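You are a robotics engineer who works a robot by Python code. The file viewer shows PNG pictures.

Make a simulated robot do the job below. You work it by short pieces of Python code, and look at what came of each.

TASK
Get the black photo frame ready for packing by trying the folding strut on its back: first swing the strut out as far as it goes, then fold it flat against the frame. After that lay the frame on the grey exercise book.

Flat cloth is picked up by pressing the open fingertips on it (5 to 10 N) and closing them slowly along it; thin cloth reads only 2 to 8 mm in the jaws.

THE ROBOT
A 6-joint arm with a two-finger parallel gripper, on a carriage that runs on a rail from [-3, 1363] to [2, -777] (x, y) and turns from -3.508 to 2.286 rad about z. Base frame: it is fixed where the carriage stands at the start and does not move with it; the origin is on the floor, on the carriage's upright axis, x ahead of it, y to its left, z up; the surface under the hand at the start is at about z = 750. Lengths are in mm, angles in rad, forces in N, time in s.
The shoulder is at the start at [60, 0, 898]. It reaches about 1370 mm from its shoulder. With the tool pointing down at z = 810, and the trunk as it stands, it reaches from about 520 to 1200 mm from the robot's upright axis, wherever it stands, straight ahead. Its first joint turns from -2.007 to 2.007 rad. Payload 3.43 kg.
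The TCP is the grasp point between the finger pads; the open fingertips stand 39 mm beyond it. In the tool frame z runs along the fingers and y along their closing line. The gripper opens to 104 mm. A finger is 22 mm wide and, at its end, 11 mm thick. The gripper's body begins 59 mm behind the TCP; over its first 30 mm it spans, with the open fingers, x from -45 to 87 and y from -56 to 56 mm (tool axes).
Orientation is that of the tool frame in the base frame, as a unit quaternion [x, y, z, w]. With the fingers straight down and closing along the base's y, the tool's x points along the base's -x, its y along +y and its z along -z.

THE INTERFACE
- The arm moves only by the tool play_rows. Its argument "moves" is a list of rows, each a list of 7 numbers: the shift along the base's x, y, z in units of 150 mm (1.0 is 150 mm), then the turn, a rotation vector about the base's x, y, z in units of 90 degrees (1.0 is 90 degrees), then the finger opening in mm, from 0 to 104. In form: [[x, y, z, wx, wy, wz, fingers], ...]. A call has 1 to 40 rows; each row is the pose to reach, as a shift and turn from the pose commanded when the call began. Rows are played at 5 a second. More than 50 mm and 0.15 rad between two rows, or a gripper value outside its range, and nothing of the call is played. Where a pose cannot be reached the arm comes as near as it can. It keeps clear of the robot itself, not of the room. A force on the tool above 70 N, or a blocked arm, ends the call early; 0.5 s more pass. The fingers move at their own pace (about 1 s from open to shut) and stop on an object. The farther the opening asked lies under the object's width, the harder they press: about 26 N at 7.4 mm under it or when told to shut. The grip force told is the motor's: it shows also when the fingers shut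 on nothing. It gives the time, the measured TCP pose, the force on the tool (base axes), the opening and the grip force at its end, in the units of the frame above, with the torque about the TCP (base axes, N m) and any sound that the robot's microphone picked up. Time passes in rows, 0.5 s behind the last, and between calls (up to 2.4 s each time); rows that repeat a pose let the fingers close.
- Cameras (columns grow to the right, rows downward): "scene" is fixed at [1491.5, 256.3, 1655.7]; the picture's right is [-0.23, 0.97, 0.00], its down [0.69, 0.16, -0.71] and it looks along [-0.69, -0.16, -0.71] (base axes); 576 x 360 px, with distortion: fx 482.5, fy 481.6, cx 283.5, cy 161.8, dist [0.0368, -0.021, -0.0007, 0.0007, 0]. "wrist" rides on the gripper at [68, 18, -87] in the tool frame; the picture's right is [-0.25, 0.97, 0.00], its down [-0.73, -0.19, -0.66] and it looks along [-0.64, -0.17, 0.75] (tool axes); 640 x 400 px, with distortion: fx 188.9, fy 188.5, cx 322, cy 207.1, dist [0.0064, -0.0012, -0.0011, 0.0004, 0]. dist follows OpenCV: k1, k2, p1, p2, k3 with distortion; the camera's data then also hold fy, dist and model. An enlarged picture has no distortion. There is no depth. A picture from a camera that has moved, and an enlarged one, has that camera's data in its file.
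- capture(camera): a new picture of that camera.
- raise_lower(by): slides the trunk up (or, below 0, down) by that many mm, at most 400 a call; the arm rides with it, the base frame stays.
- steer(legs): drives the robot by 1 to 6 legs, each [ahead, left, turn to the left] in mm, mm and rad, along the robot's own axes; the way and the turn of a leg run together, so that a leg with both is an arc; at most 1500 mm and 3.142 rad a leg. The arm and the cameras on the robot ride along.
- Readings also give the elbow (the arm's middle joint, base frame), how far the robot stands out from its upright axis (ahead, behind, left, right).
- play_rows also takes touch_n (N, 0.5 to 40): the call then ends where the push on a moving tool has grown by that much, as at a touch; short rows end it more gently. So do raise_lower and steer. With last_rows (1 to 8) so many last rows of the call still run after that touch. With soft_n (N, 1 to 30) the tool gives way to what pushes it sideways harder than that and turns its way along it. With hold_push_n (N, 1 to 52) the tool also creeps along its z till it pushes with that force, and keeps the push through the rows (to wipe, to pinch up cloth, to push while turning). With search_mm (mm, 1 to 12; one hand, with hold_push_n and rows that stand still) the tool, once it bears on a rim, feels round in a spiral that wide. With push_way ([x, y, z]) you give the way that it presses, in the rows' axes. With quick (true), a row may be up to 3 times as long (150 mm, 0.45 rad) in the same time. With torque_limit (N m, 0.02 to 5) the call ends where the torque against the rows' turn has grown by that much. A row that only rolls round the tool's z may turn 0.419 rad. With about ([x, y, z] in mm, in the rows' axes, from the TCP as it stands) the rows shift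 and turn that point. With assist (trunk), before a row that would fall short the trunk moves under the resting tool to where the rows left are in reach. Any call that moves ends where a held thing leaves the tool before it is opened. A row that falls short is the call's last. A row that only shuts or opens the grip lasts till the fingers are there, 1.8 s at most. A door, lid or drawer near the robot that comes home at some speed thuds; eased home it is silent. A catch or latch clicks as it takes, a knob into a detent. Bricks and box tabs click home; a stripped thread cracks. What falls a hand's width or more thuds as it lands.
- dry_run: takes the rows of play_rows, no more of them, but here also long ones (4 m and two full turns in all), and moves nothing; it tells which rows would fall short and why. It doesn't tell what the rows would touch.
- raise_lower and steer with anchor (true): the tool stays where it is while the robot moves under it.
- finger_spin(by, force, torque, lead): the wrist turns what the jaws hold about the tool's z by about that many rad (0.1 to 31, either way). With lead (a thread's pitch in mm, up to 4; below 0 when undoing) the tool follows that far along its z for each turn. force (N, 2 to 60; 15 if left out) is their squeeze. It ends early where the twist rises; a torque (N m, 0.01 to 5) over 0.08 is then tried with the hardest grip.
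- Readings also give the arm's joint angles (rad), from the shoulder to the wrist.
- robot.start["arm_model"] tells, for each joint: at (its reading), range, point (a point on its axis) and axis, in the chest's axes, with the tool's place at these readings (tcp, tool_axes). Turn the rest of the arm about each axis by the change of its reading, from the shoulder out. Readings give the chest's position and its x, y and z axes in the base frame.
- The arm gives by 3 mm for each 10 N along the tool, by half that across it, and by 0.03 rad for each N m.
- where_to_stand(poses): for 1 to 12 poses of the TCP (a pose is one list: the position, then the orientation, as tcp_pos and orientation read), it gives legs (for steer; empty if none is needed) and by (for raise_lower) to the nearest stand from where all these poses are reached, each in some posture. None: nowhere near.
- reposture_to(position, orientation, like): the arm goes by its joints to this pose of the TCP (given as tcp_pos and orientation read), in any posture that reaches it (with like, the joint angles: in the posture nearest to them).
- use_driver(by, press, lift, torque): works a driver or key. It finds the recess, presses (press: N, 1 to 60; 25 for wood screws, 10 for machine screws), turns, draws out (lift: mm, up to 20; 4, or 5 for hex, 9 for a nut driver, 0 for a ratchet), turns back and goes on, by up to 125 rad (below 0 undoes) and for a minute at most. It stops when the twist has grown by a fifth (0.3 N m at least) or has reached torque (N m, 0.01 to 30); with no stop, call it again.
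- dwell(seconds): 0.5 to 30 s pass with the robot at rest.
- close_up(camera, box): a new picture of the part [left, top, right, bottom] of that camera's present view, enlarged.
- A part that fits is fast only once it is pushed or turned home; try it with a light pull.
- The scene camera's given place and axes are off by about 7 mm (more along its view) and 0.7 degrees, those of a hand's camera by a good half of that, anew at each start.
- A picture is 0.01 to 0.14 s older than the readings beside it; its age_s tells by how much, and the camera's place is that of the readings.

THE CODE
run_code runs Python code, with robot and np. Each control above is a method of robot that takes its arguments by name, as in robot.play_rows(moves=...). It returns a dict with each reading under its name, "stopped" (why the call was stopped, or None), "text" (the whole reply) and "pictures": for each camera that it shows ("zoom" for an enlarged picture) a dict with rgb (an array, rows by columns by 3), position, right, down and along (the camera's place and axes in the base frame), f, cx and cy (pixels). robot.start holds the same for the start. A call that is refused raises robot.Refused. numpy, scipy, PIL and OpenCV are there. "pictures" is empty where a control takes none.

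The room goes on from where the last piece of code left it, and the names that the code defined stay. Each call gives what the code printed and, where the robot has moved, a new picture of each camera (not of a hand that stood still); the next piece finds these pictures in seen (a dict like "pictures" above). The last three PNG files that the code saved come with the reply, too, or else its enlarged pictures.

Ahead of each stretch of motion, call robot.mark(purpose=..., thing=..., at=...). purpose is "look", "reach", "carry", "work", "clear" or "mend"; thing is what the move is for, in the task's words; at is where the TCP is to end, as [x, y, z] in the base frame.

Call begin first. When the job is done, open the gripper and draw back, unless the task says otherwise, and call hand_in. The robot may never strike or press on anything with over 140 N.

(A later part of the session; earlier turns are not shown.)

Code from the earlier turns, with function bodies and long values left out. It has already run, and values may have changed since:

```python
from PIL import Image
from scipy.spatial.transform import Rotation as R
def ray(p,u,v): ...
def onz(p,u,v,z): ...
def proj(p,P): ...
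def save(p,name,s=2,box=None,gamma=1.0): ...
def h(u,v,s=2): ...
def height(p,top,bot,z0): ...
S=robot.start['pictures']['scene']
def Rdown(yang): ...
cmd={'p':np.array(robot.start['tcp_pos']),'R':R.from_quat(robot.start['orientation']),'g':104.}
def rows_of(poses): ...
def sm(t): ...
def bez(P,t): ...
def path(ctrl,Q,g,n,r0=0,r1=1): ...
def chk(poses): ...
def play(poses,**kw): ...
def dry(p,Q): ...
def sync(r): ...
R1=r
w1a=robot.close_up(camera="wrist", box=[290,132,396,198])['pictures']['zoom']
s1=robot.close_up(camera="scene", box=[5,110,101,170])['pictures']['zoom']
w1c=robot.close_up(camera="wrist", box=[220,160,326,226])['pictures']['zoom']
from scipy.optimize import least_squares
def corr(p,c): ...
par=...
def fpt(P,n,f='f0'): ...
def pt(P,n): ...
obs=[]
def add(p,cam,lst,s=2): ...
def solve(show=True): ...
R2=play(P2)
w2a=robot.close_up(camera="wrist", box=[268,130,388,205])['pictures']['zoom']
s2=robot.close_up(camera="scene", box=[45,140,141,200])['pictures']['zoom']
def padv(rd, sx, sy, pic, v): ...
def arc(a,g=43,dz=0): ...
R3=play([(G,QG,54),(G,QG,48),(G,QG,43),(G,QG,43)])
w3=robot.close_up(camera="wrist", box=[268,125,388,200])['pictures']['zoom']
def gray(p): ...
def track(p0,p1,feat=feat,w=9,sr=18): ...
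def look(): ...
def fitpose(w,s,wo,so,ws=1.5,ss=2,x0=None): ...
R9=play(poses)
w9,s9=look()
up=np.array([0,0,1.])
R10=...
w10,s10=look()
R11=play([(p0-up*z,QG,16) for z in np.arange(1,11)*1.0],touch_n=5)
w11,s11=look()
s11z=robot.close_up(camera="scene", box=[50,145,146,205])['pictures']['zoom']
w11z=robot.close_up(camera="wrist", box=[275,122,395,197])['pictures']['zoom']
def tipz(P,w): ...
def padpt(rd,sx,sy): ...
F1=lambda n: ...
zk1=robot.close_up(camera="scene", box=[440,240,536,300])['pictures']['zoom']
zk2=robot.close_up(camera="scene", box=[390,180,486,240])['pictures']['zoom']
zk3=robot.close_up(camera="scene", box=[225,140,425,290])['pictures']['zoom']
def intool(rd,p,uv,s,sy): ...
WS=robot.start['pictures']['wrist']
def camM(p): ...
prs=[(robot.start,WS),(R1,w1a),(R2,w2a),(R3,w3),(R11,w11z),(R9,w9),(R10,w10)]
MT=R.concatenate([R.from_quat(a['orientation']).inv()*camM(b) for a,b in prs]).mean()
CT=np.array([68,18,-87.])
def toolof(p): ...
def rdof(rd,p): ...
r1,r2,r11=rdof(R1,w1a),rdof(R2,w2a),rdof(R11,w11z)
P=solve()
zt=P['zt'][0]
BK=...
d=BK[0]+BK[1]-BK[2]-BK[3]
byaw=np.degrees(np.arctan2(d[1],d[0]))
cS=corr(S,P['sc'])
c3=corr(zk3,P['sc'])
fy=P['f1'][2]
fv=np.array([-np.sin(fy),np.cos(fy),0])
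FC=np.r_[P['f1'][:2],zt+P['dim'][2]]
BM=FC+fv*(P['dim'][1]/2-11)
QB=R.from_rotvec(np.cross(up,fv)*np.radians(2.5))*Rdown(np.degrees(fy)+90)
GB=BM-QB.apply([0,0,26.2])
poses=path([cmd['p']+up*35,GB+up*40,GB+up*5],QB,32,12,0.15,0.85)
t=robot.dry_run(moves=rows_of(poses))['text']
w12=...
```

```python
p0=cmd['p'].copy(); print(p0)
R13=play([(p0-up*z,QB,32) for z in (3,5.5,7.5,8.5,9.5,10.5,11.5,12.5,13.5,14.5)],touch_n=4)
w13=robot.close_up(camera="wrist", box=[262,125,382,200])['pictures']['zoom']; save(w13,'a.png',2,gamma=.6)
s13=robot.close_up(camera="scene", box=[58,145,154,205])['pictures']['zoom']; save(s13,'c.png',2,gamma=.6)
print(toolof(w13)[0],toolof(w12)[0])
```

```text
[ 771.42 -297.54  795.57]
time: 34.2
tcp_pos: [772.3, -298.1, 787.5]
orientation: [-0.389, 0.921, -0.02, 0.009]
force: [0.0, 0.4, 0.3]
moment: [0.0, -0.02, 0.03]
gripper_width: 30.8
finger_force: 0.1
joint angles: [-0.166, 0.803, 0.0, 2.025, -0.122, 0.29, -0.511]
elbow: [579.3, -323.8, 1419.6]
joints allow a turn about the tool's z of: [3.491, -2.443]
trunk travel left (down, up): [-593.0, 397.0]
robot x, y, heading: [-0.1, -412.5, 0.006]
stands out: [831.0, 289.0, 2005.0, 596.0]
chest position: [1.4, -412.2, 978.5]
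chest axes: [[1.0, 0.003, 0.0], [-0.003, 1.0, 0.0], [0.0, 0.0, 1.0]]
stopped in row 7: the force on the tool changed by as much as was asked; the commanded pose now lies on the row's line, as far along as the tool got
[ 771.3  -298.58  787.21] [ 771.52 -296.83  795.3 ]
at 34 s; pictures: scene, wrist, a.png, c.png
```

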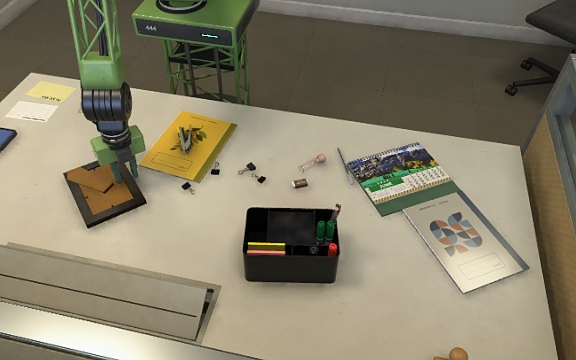

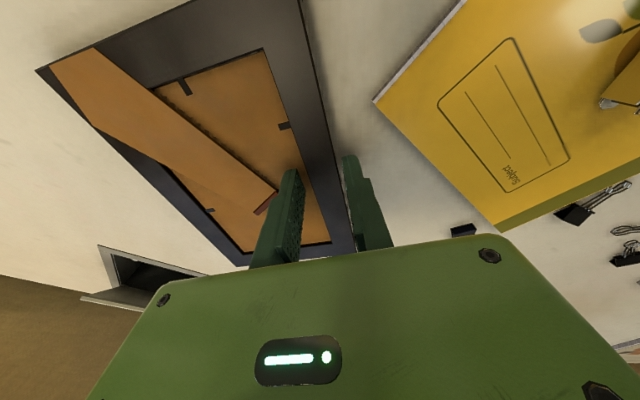

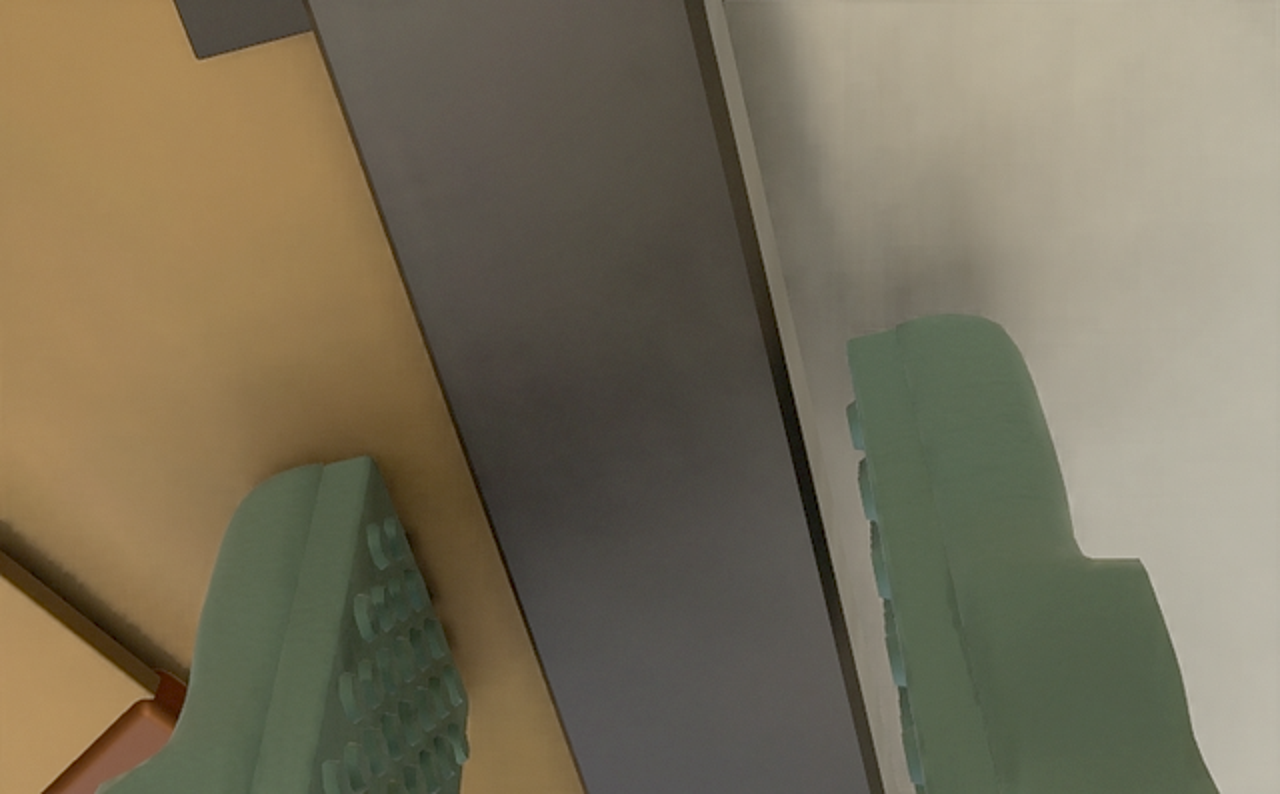

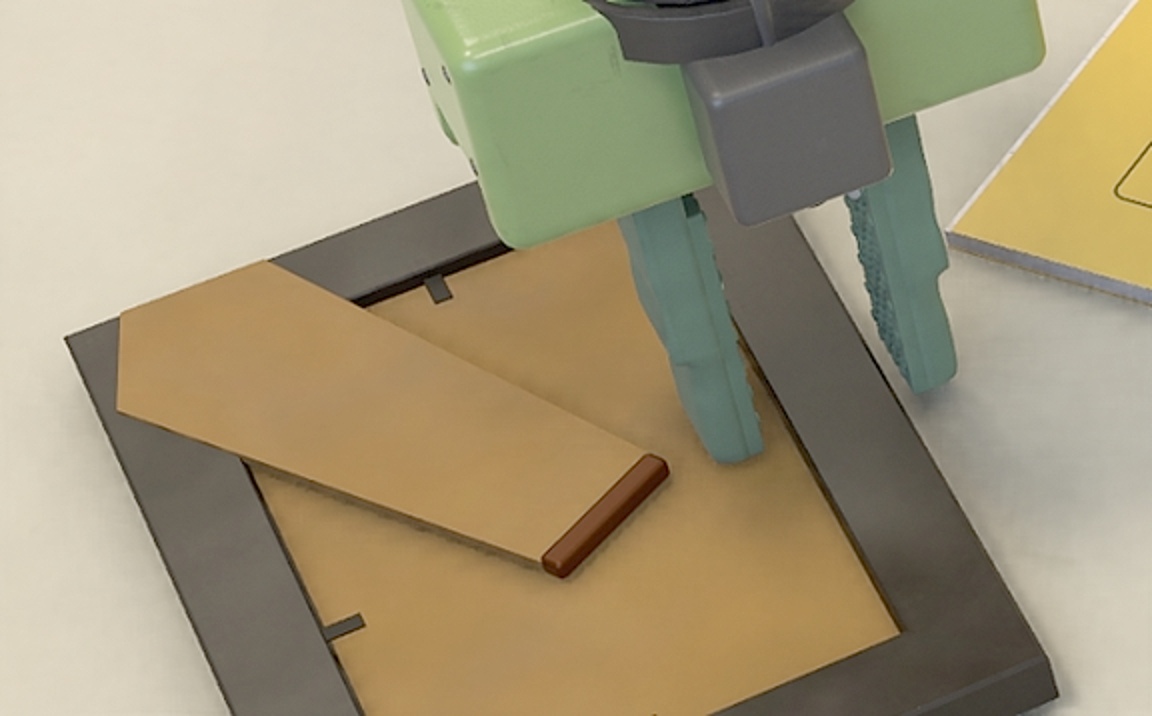

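```python
cmd['R']=QB; p0=cmd['p'].copy()
R14=play([(p0-up*1.2,QB,29),(p0-up*2.3,QB,25),(p0-up*2.7,QB,21),(p0-up*2.7,QB,0)])
w14=robot.close_up(camera="wrist", box=[262,125,382,200])['pictures']['zoom']; save(w14,'a.png',2,gamma=.6)
s14=robot.close_up(camera="scene", box=[58,145,154,205])['pictures']['zoom']; save(s14,'c.png',2,gamma=.6)
W14=robot.capture(camera='wrist')['pictures']['wrist']
print(toolof(w14)[0])
```

```text
time: 35.2
tcp_pos: [771.2, -297.3, 785.8]
orientation: [-0.387, 0.922, -0.021, 0.009]
force: [-0.7, -0.6, 3.9]
moment: [-0.08, -0.06, -0.02]
gripper_width: 22.0
finger_force: 25.3
joint angles: [-0.168, 0.805, 0.0, 2.025, -0.127, 0.288, -0.504]
elbow: [582.3, -320.8, 1422.1]
joints allow a turn about the tool's z of: [3.491, -2.443]
trunk travel left (down, up): [-593.0, 397.0]
robot x, y, heading: [-0.1, -412.5, 0.006]
stands out: [831.0, 289.0, 2005.0, 596.0]
chest position: [1.3, -412.2, 978.5]
chest axes: [[1.0, 0.003, 0.0001], [-0.003, 1.0, 0.0], [-0.0001, 0.0, 1.0]]
[ 772.97 -298.84  785.3 ]
at 35 s; pictures: scene, wrist, a.png, c.png
```

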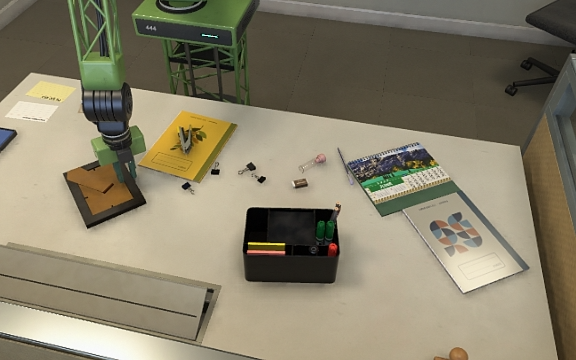

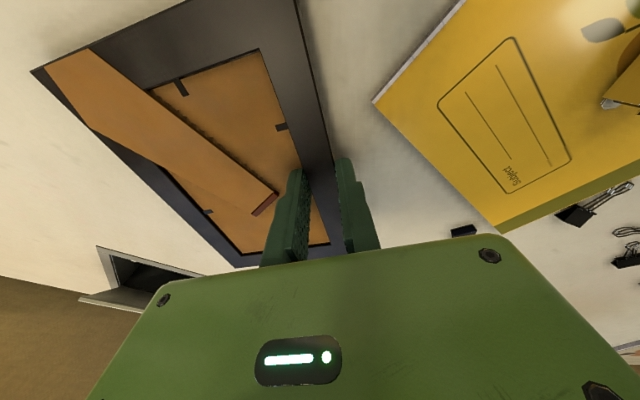

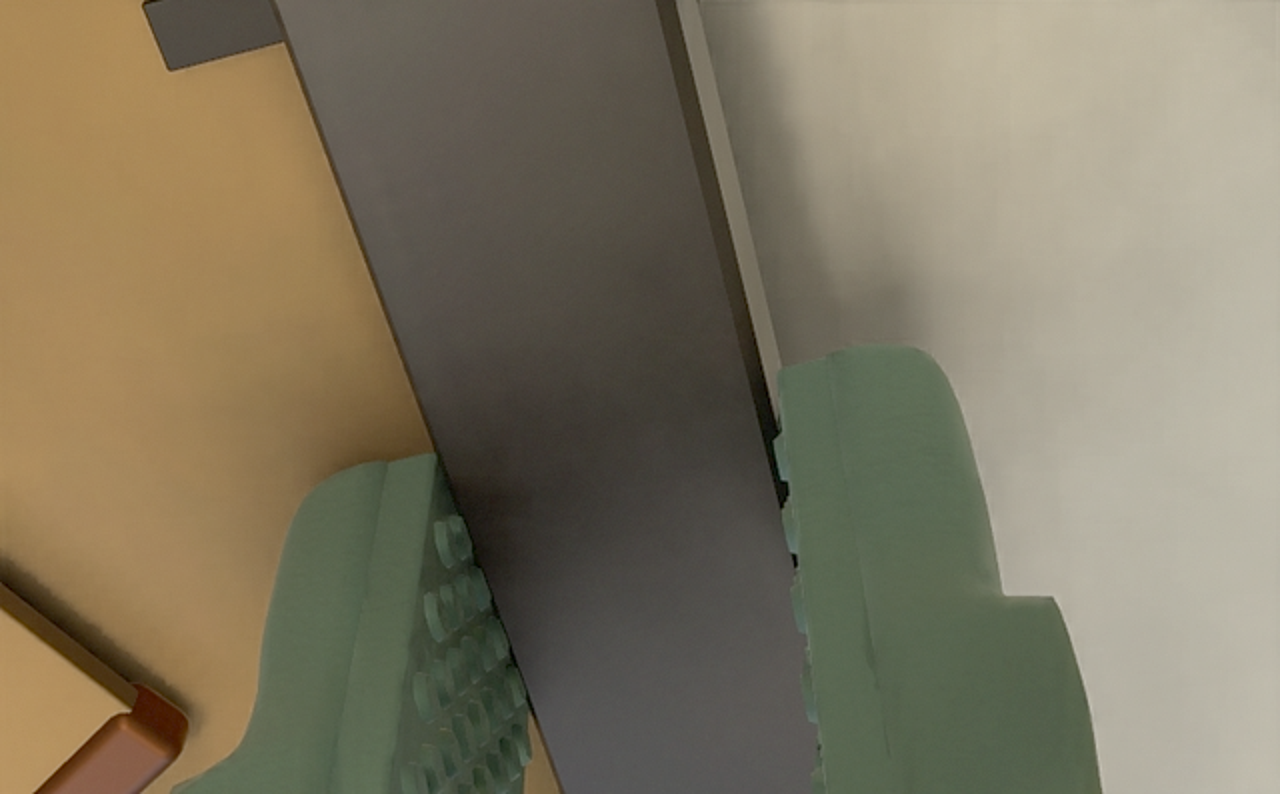

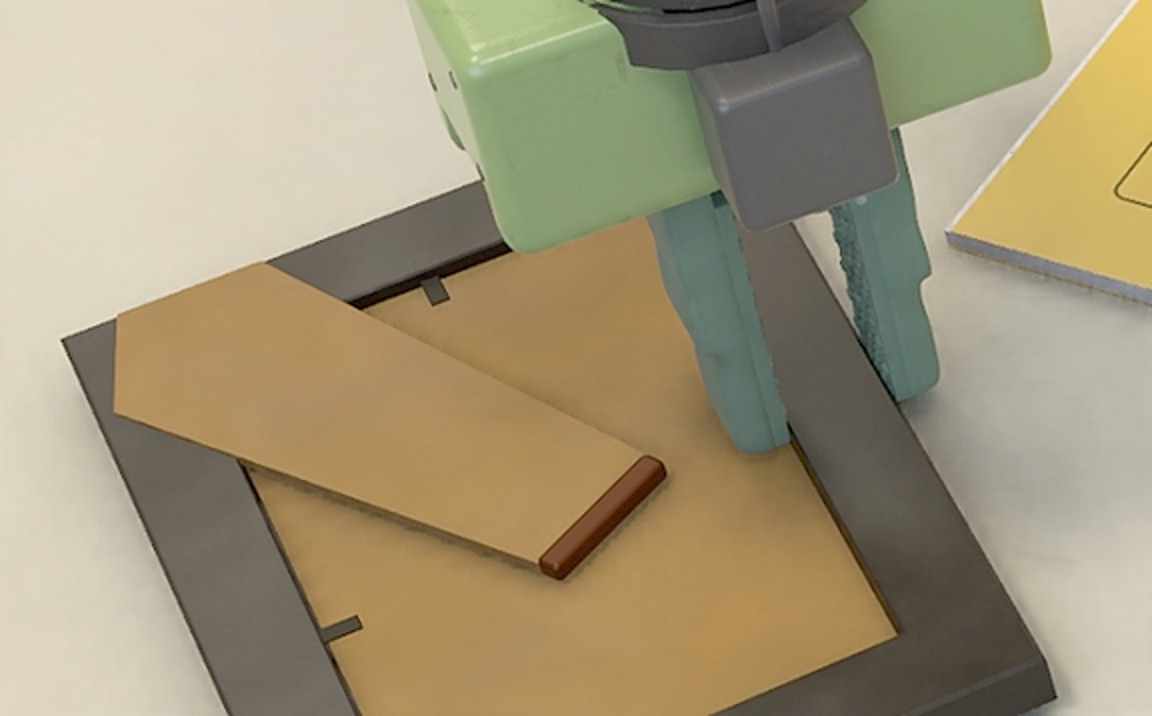

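```python
PG=cmd['p'].copy()
robot.mark(purpose="carry",thing="black photo frame, to the grey exercise book",at=[732.,576.,793.])
R15=play(path([PG+up*24],QB,0,6))
w15=robot.close_up(camera="wrist", box=[262,125,382,200])['pictures']['zoom']; save(w15,'a.png',2,gamma=.6)
s15=robot.close_up(camera="scene", box=[50,130,190,230])['pictures']['zoom']; save(s15,'c.png',2,gamma=.6)
W15=robot.capture(camera='wrist')['pictures']['wrist']
fw={'A':(70,142),'b':(518,100),'d':(484,508),'tab':(562,254),'hinge':(530,408),'tabAB':(364,176)}
print(track(W14,W15,fw,w=6))
```

```text
time: 36.8
tcp_pos: [772.0, -297.2, 809.4]
orientation: [-0.387, 0.922, -0.019, 0.008]
force: [-0.4, -0.9, -1.1]
moment: [0.07, 0.08, -0.02]
gripper_width: 22.0
finger_force: 25.0
joint angles: [-0.166, 0.773, 0.0, 2.023, -0.105, 0.323, -0.529]
elbow: [568.3, -326.0, 1438.3]
joints allow a turn about the tool's z of: [3.491, -2.443]
trunk travel left (down, up): [-593.0, 397.0]
robot x, y, heading: [-0.1, -412.5, 0.006]
stands out: [831.0, 289.0, 2005.0, 596.0]
chest position: [1.3, -412.2, 978.5]
chest axes: [[1.0, 0.003, 0.0], [-0.003, 1.0, 0.0], [0.0, 0.0, 1.0]]
{'A': array([-0., -0.]), 'b': array([-0.,  0.]), 'd': array([ 0., -0.]), 'tab': array([0., 0.]), 'hinge': array([-0., -0.]), 'tabAB': array([-0.,  0.])}
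at 37 s; pictures: scene, wrist, a.png, c.png
```

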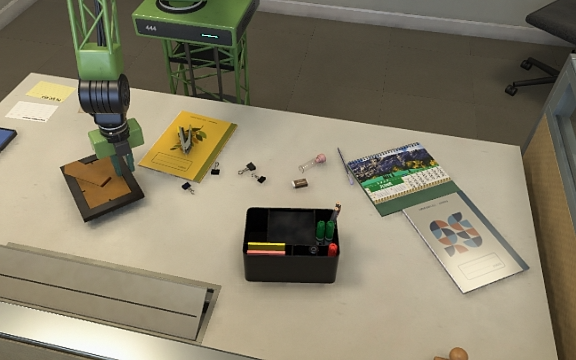

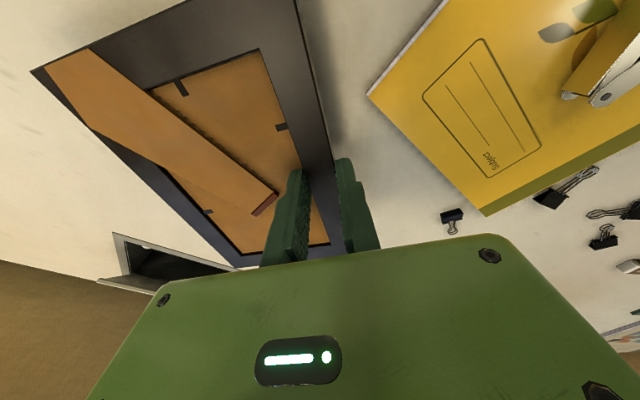

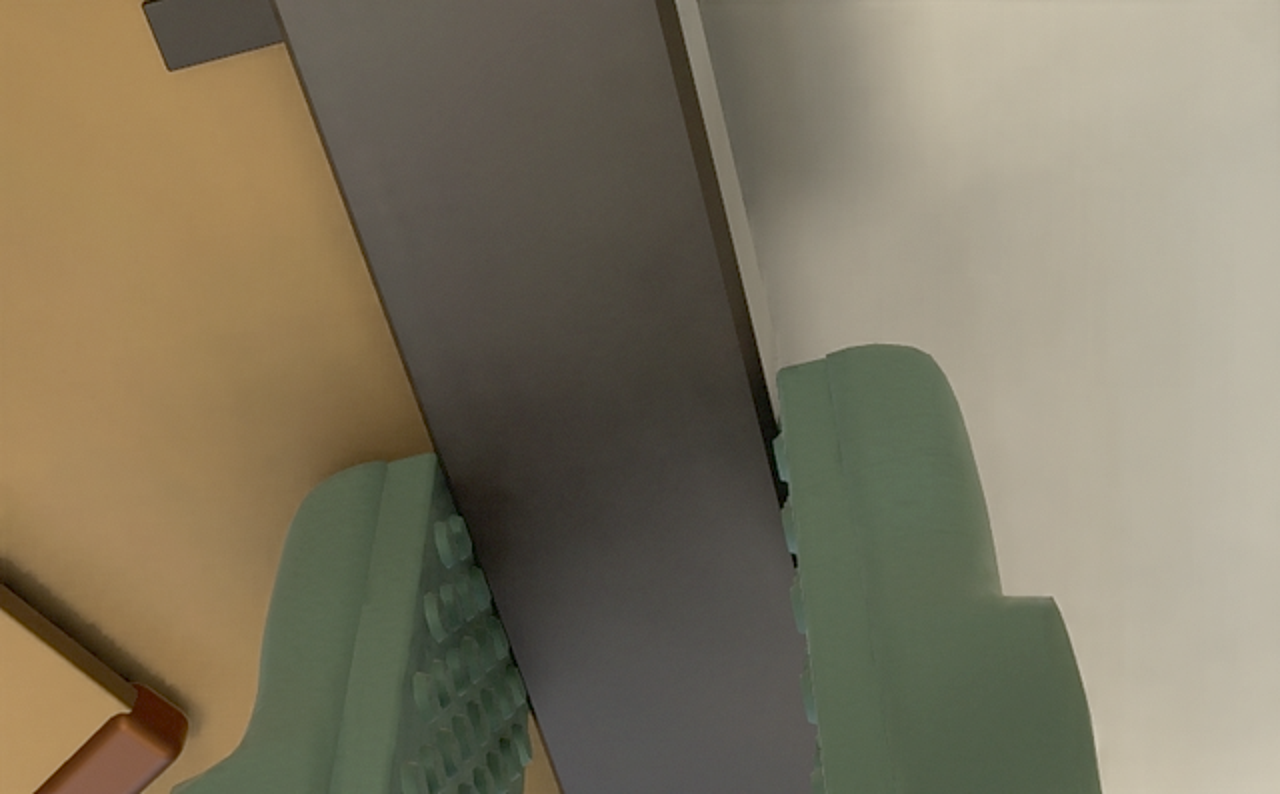

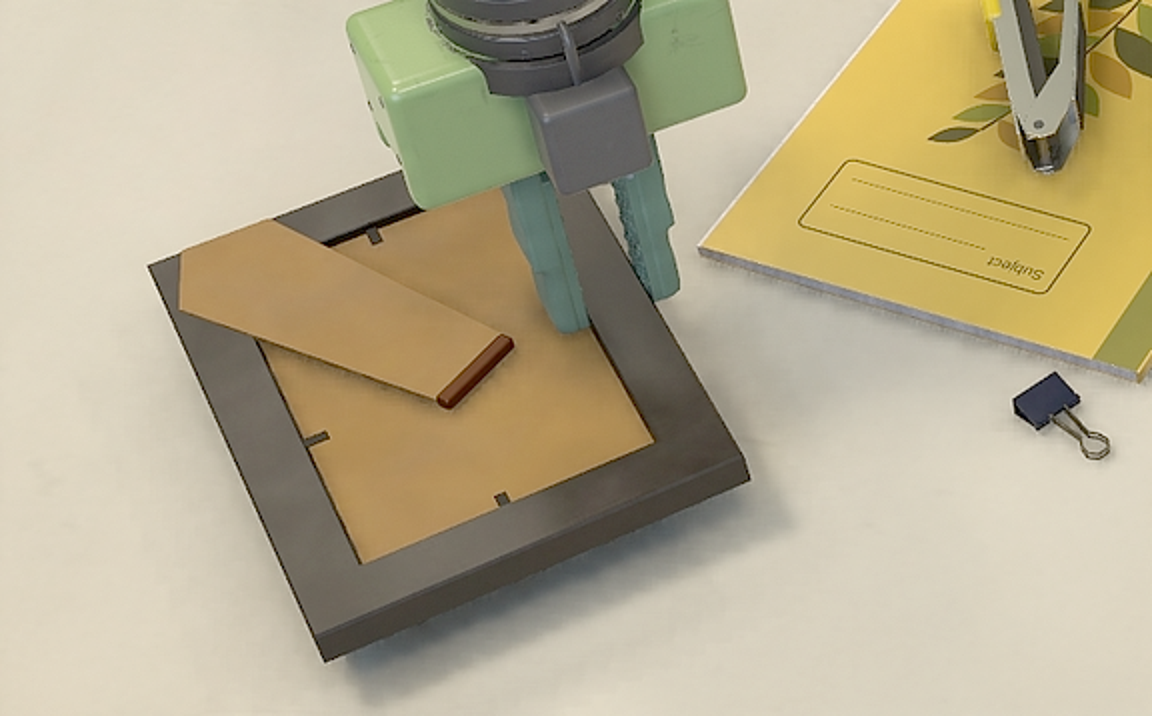

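```python
zp=robot.close_up(camera="scene", box=[380,0,576,200])['pictures']['zoom']; save(zp,'a.png',2,gamma=.7)
zq=robot.close_up(camera="scene", box=[380,130,576,360])['pictures']['zoom']; save(zq,'b.png',2,gamma=.7)
for uv in [(520,146),(537,250),(556,358)]: print(onz(cS,*uv,zt))
print('chair',onz(cS,510,92,0),onz(cS,527,18,480))
yz=np.radians(byaw); bv=np.array([-np.sin(yz),np.cos(yz),0])
QP=R.from_rotvec(up*(yz-fy))*QB
TP=np.r_[BK.mean(0)[:2],0]+bv*62+up*(PG[2]+1+7); print(TP)
poses=path([cmd['p']+up*60,[622,-340,872]],QP,0,12,0.1,1); chk(poses)
print(robot.dry_run(moves=rows_of(poses))['text'])
```

```text
[407.78 690.23 751.51]
[759.66 687.5  751.51]
[1009.72  687.22  751.51]
chair [-958.17 1038.13    0.  ] [-893.31  953.02  480.  ]
[732.46 576.05 792.8 ]
max step 25.653780385305502 0.02723976335612132
every row is in reach
at 37 s; pictures: scene, wrist, a.png, b.png
```

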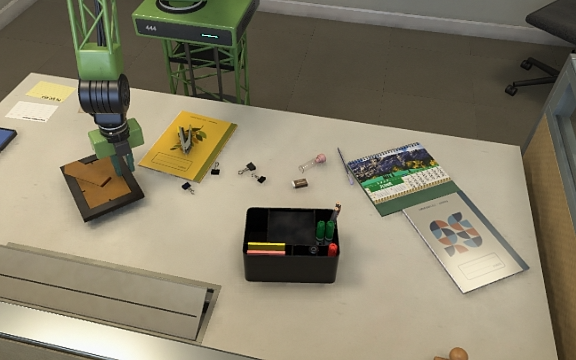

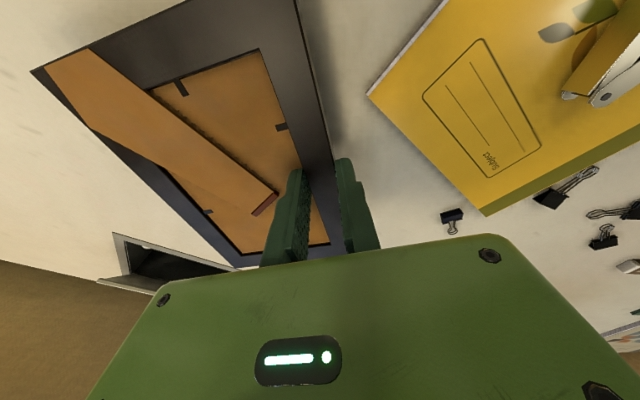

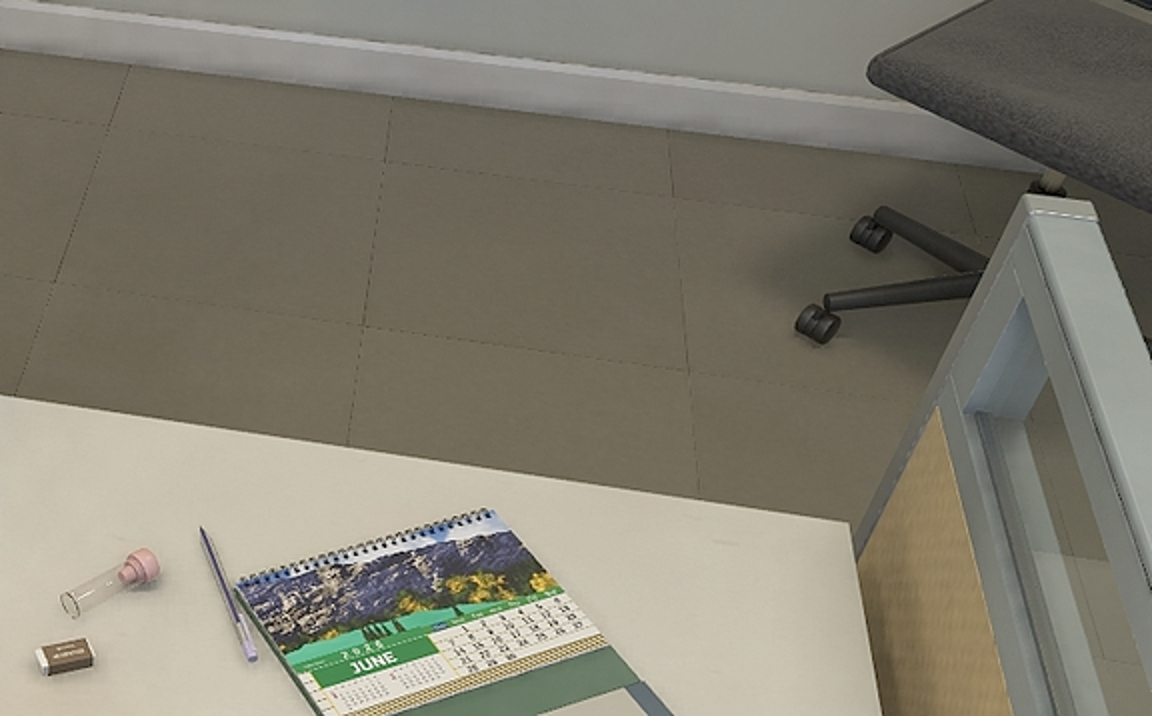

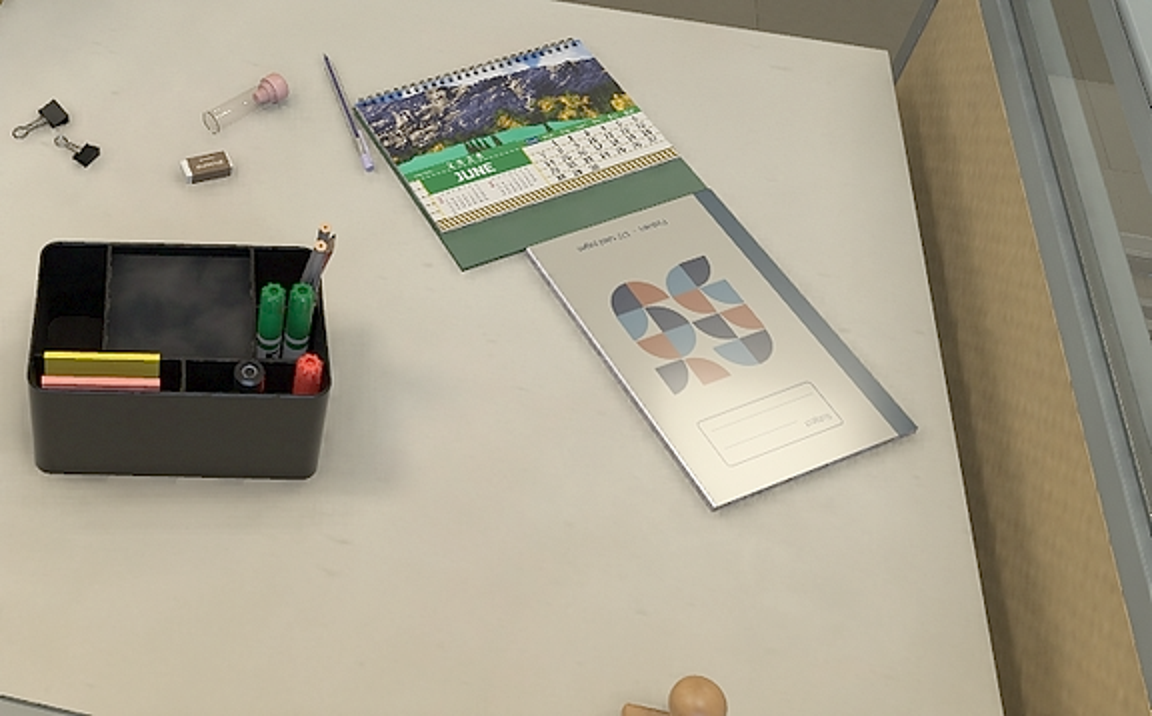

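```python
R16=play(poses)
W16=robot.capture(camera='wrist')['pictures']['wrist']; tr=track(W14,W16,fw,w=6); print(tr)
if not R16['stopped'] and max(abs(tr[k]).max() for k in('b','d','tab','hinge'))<1.0:
    R17=robot.steer(legs=[[0,880,0]]); print(R17['text']); sync(R17)
    W17=robot.capture(camera='wrist')['pictures']['wrist']; print(track(W14,W17,fw,w=6)); save(W17,'a.png',2,gamma=.7)
```

```text
time: 39.6
tcp_pos: [620.2, -340.1, 870.9]
orientation: [-0.296, 0.955, -0.02, 0.005]
force: [0.5, 0.0, -1.5]
moment: [0.1, 0.08, 0.05]
gripper_width: 22.0
finger_force: 24.7
joint angles: [-0.14, 0.586, 0.0, 2.347, -0.215, 0.192, -0.251]
elbow: [478.4, -352.7, 1526.1]
joints allow a turn about the tool's z of: [3.316, -2.793]
trunk travel left (down, up): [-593.0, 397.0]
robot x, y, heading: [-0.1, -412.5, 0.006]
stands out: [681.0, 288.0, 2005.0, 596.0]
chest position: [1.6, -412.2, 978.5]
chest axes: [[1.0, 0.003, -0.0002], [-0.003, 1.0, 0.0], [0.0002, 0.0, 1.0]]
{'A': array([-0., -0.]), 'b': array([ 0. , -0.2]), 'd': array([ 0.2, -0.1]), 'tab': array([-0.1,  0. ]), 'hinge': array([-0., -0.]), 'tabAB': array([-0.1,  0. ])}
time: 44.6
tcp_pos: [620.1, 527.4, 872.2]
orientation: [-0.288, 0.957, -0.022, 0.006]
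force: [0.0, -0.5, -2.1]
moment: [0.12, 0.06, 0.01]
gripper_width: 22.0
finger_force: 24.7
joint angles: [-0.138, 0.586, 0.0, 2.347, -0.213, 0.192, -0.253]
elbow: [477.3, 518.5, 1528.5]
trunk travel left (down, up): [-593.0, 397.0]
robot x, y, heading: [-1.1, 467.0, -0.016]
stands out: [681.0, 288.0, 1127.0, 1478.0]
chest position: [-1.0, 467.2, 977.6]
chest axes: [[0.9999, -0.0149, -0.0002], [0.0149, 0.9999, 0.0], [0.0002, 0.0, 1.0]]
{'A': array([-0., -0.]), 'b': array([ 0.6, -0.3]), 'd': array([ 0.3, -0.3]), 'tab': array([0.1, 0. ]), 'hinge': array([-0., -0.]), 'tabAB': array([ 0. , -0.1])}
at 45 s; pictures: scene, wrist, a.png
```

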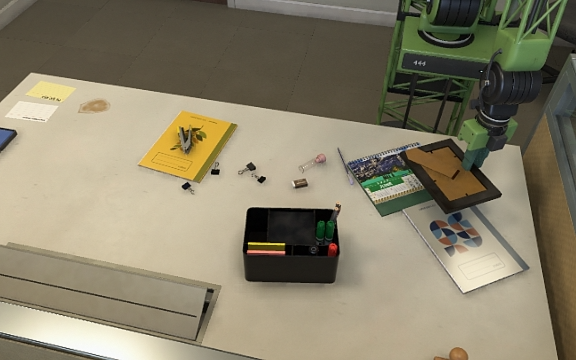

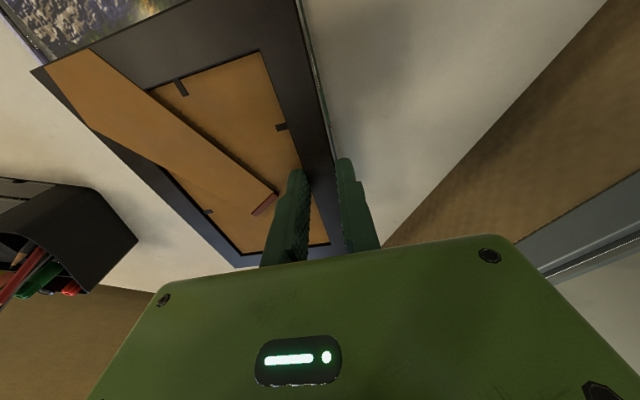

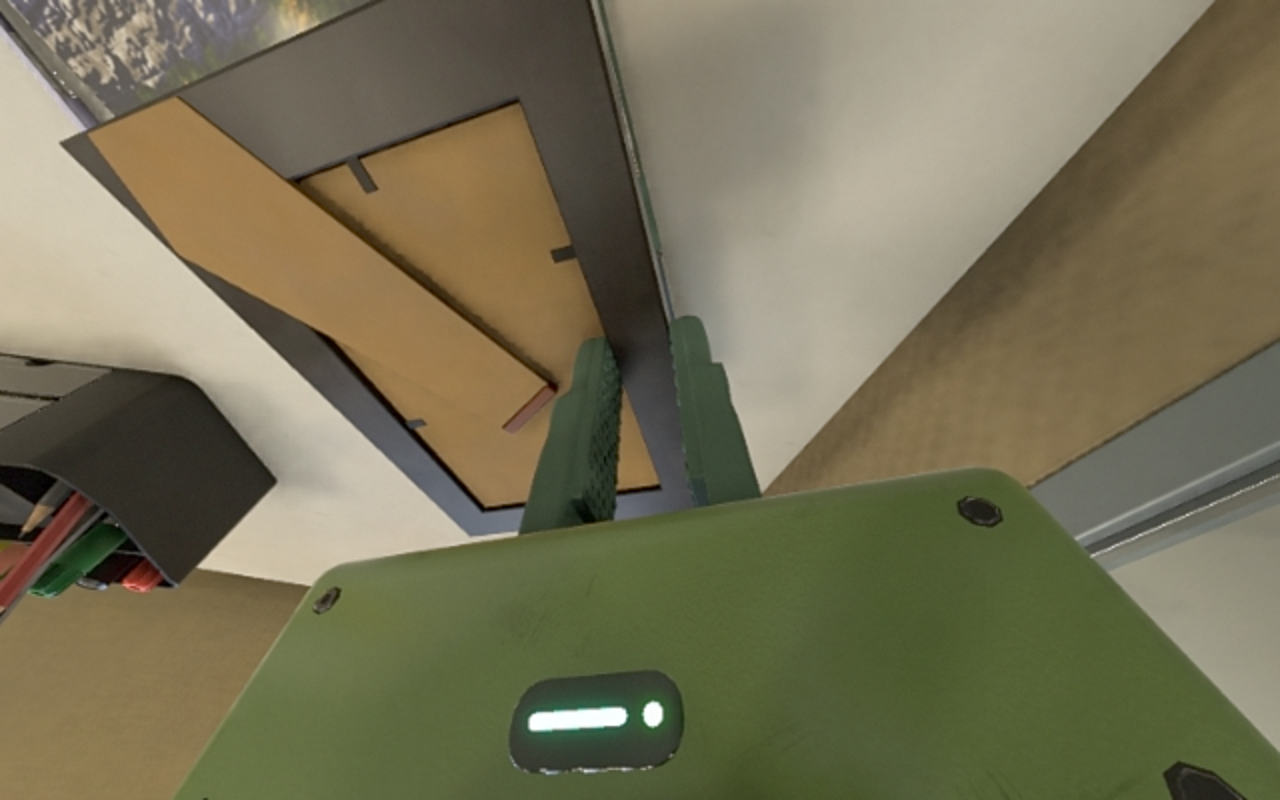

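```python
poses=path([TP+up*60,TP+up*12],QP,0,11); chk(poses)
t=robot.dry_run(moves=rows_of(poses+[(TP-up*6,QP,0)]))['text']; print(t)
if 'every row' in t:
    R18=play(poses)
    s18=robot.close_up(camera="scene", box=[380,170,550,310])['pictures']['zoom']; save(s18,'c.png',2,gamma=.7)
    W18=robot.capture(camera='wrist')['pictures']['wrist']; print(track(W14,W18,fw,w=6)); save(W18,'a.png',2,gamma=.7)
```

```text
max step 22.76977538262861 0.0018550505624622825
every row is in reach
time: 47.2
tcp_pos: [733.1, 577.9, 803.4]
orientation: [-0.293, 0.956, -0.02, 0.007]
force: [0.4, 0.2, -1.1]
moment: [0.04, 0.06, -0.03]
gripper_width: 22.0
finger_force: 24.9
joint angles: [-0.188, 0.756, 0.0, 2.108, -0.148, 0.26, -0.276]
elbow: [557.6, 555.9, 1446.2]
joints allow a turn about the tool's z of: [3.316, -2.618]
trunk travel left (down, up): [-593.0, 397.0]
robot x, y, heading: [-1.0, 467.3, -0.016]
stands out: [793.0, 288.0, 1126.0, 1478.0]
chest position: [-1.1, 467.5, 977.6]
chest axes: [[0.9999, -0.015, -0.0001], [0.015, 0.9999, 0.0], [0.0001, 0.0, 1.0]]
{'A': array([-0., -0.]), 'b': array([ 0.3, -0.3]), 'd': array([ 0.1, -0.1]), 'tab': array([0.1, 0.1]), 'hinge': array([0., 0.]), 'tabAB': array([ 0. , -0.1])}
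at 47 s; pictures: scene, wrist, c.png, a.png
```

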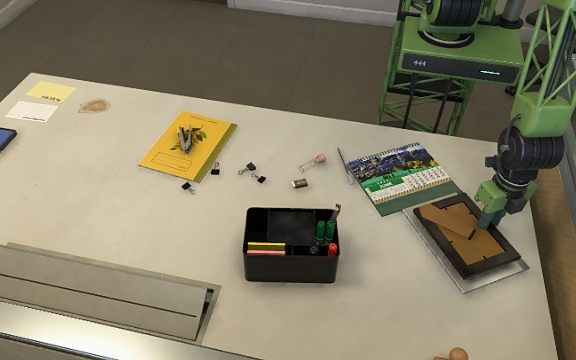

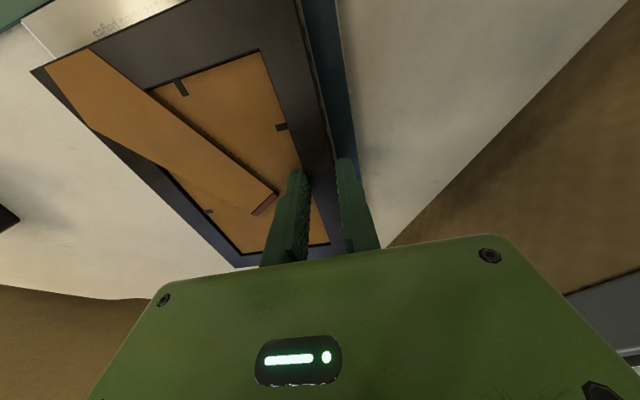

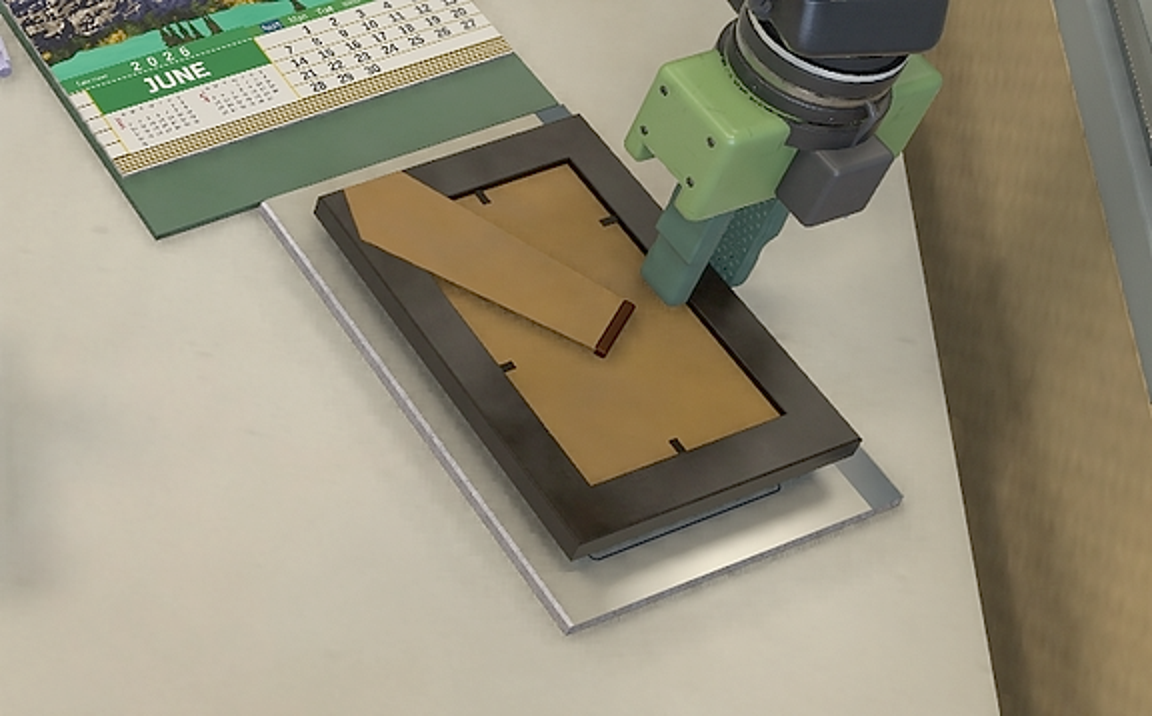

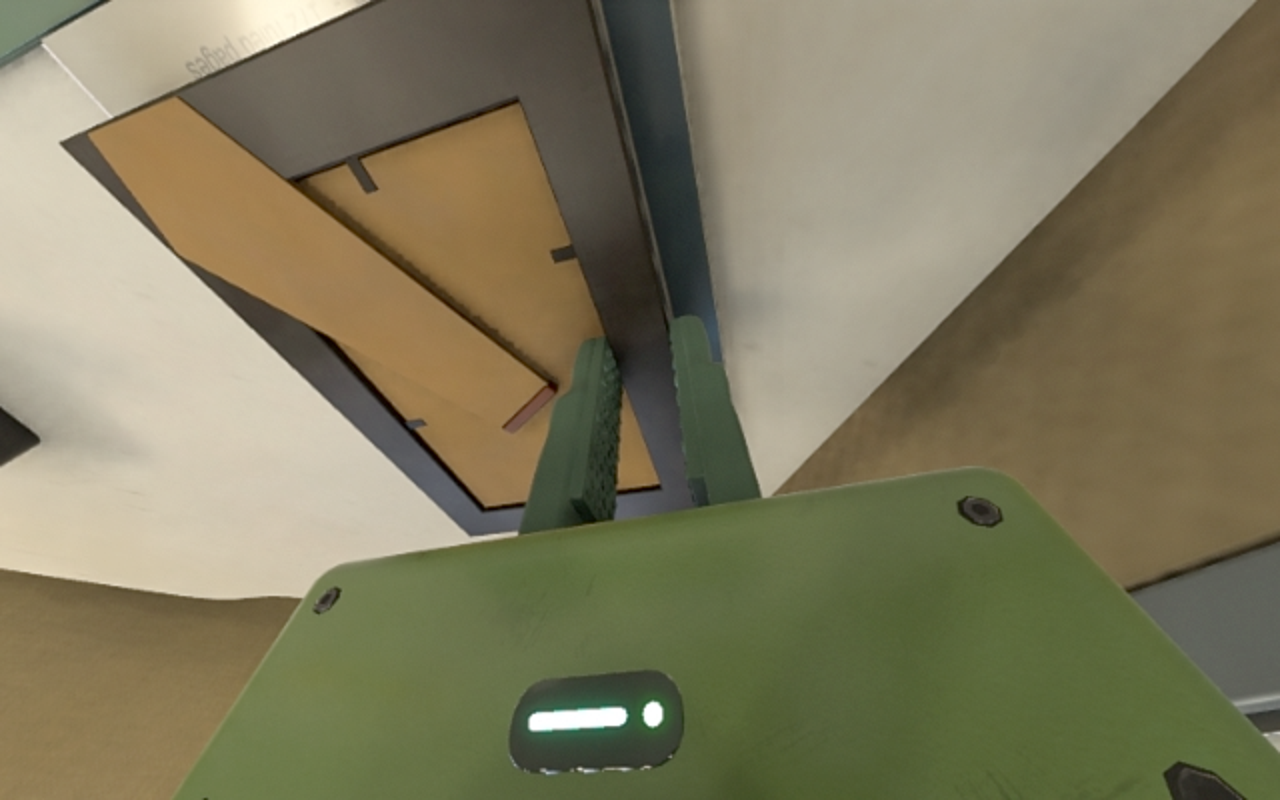

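```python
def fitframe(s,so):
    cs=corr(s,P['sc']); c0=np.r_[P['f1'][:2],zt]
    mod=lambda x,n: x[:3]+R.from_euler('z',x[3]-fy).apply(fpt(P,n,'f1')-c0)
    r=least_squares(lambda x:np.concatenate([proj(cs,mod(x,n))-h(*uv) for n,uv in so]),[767,525,770,.6]); print(r.x[:3],np.degrees(r.x[3]),r.fun.std()); return r.x
x=fitframe(s18,[('A_ch',(318,197)),('B_top',(579,114)),('C_ch',(862,440)),('D_bot',(572,561)),('c_top',(787,413)),('d_top',(590,486)),('b_top',(570,158))])
cw=corr(W18,P['wc']); t18,Q18=toolof(W18)
bu=np.array([np.cos(yz),np.sin(yz),0])
for zb_ in (758.5,762):
    a=onz(cw,*h(43,43),zb_); e=onz(cw,*h(673,10),zb_); e2=onz(cw,*h(716,320),zb_)
    print(zb_,a,BK[3],'u,v of corner rel tcp',(a-t18)@bu,(a-t18)@bv,'spine v',(e-t18)@bv,(e2-t18)@bv)
A=onz(cw,*h(60,143),t18[2]-21.8); print('frame A',(A-t18)@bu,(A-t18)@bv)
```

```text
[767.21 524.58 768.68] 34.11482856042061 0.31661048535276953
758.5 [712.29 392.92 758.5 ] [717.23 387.59 759.51] u,v of corner rel tcp -121.32597680759608 -140.8422075555256 spine v 27.259094387678555 26.27164522150871
762 [711.01 397.   762.  ] [717.23 387.59 759.51] u,v of corner rel tcp -120.08351238885663 -136.75544009365836 spine v 27.13303095619107 26.170328513007767
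frame A -98.65222703846955 -131.96195292388083
at 47 s; pictures: none, as the robot has not moved
```

```python
p0=cmd['p'].copy()
R19=play([(p0-up*z,QP,0) for z in (3,6,8,9.5,11,12,13,14,15,16,17,18)],touch_n=4)
s19=robot.close_up(camera="scene", box=[380,170,550,310])['pictures']['zoom']; save(s19,'c.png',2,gamma=.7)
W19=robot.capture(camera='wrist')['pictures']['wrist']; print(track(W14,W19,fw,w=6))
```

```text
time: 49.3
tcp_pos: [733.6, 576.6, 792.1]
orientation: [-0.293, 0.956, -0.02, 0.007]
force: [0.9, 0.5, -2.7]
moment: [0.07, 0.05, 0.01]
gripper_width: 22.0
finger_force: 25.1
joint angles: [-0.188, 0.773, 0.0, 2.108, -0.159, 0.246, -0.267]
elbow: [566.5, 554.4, 1438.7]
joints allow a turn about the tool's z of: [3.316, -2.793]
trunk travel left (down, up): [-593.0, 397.0]
robot x, y, heading: [-1.1, 467.3, -0.016]
stands out: [794.0, 288.0, 1126.0, 1478.0]
chest position: [-1.1, 467.5, 977.5]
chest axes: [[0.9999, -0.0149, -0.0001], [0.0149, 0.9999, 0.0], [0.0001, 0.0, 1.0]]
stopped in row 8: the force on the tool changed by as much as was asked; the commanded pose now lies on the row's line, as far along as the tool got
{'A': array([-0.1, -0. ]), 'b': array([ 0.3, -0.3]), 'd': array([ 0.1, -0.1]), 'tab': array([0.1, 0. ]), 'hinge': array([0., 0.]), 'tabAB': array([-0.,  0.])}
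at 49 s; pictures: scene, wrist, c.png
```

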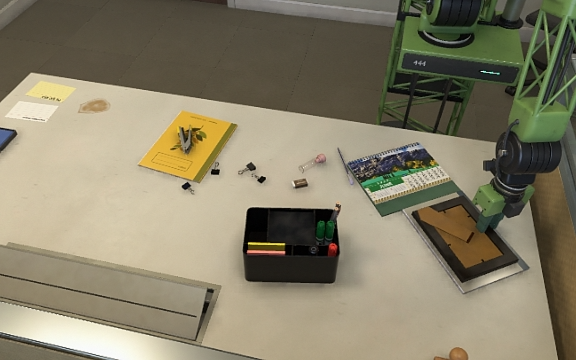

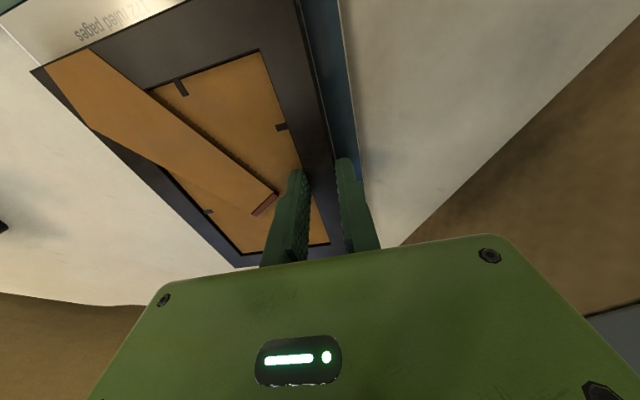

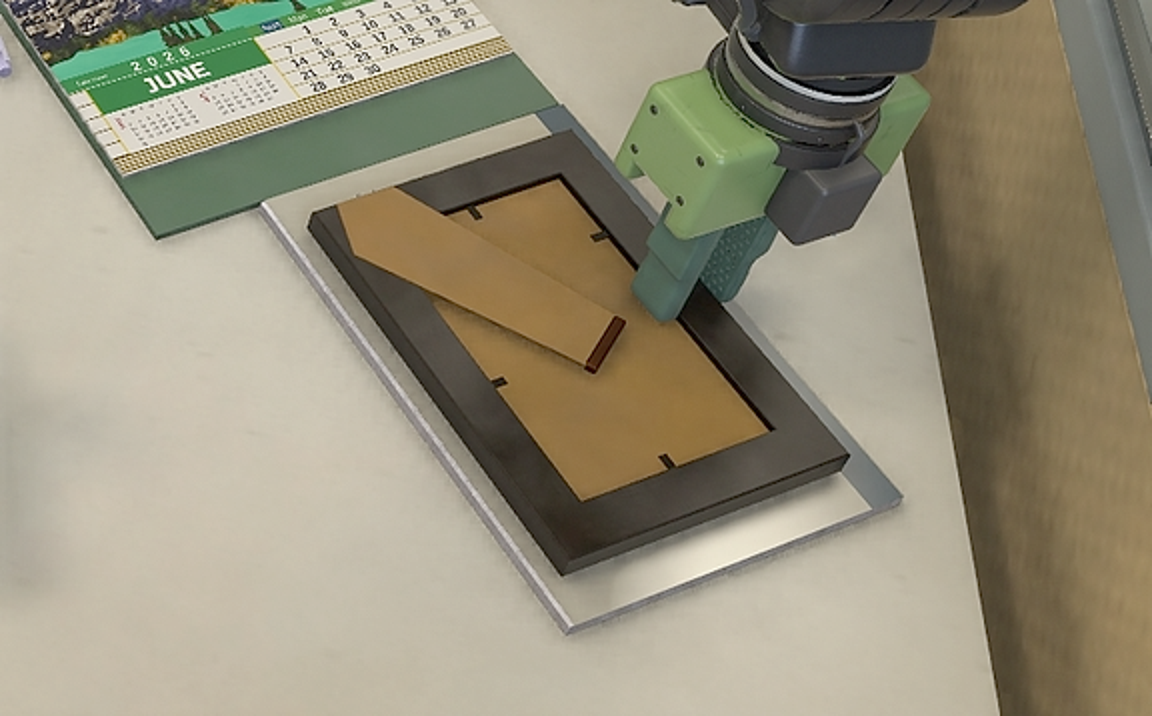

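```python
cmd['R']=QP; p0=cmd['p'].copy(); E=p0+np.array([-45,-15,135])
robot.mark(purpose="clear",thing="black photo frame",at=list(map(float,E)))
poses=[(p0,QP,26),(p0+up*1.5,QP,29)]
for i in range(1,10):
    s=sm(i/9); poses.append((bez([p0+up*1.5,p0+up*80,E],s),QP,29+51*sm((i-2)/7)))
chk(poses); R20=play(poses)
s20=robot.close_up(camera="scene", box=[380,170,550,310])['pictures']['zoom']; save(s20,'c.png',2,gamma=.7)
s20z=robot.close_up(camera="scene", box=[400,190,496,250])['pictures']['zoom']; save(s20z,'b.png',2,gamma=.7)
SE=robot.capture(camera='scene')['pictures']['scene']
Image.fromarray(np.vstack([S['rgb'],SE['rgb']])).resize((864,1080),Image.BICUBIC).save('a.png')
```

```text
max step 23.515589522704733 0.0
time: 52.1
tcp_pos: [686.8, 562.5, 928.4]
orientation: [-0.296, 0.955, -0.021, 0.009]
force: [0.1, 0.3, -0.1]
moment: [0.01, 0.01, 0.0]
gripper_width: 80.2
finger_force: 0.1
joint angles: [-0.178, 0.548, 0.0, 2.169, -0.101, 0.403, -0.346]
elbow: [450.6, 531.1, 1542.0]
joints allow a turn about the tool's z of: [3.316, -2.618]
trunk travel left (down, up): [-593.0, 397.0]
robot x, y, heading: [-1.0, 467.3, -0.016]
stands out: [748.0, 289.0, 1126.0, 1478.0]
chest position: [-1.2, 467.5, 977.6]
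chest axes: [[0.9999, -0.015, 0.0001], [0.015, 0.9999, 0.0], [-0.0001, 0.0, 1.0]]
at 52 s; pictures: scene, wrist, c.png, b.png, a.png
```

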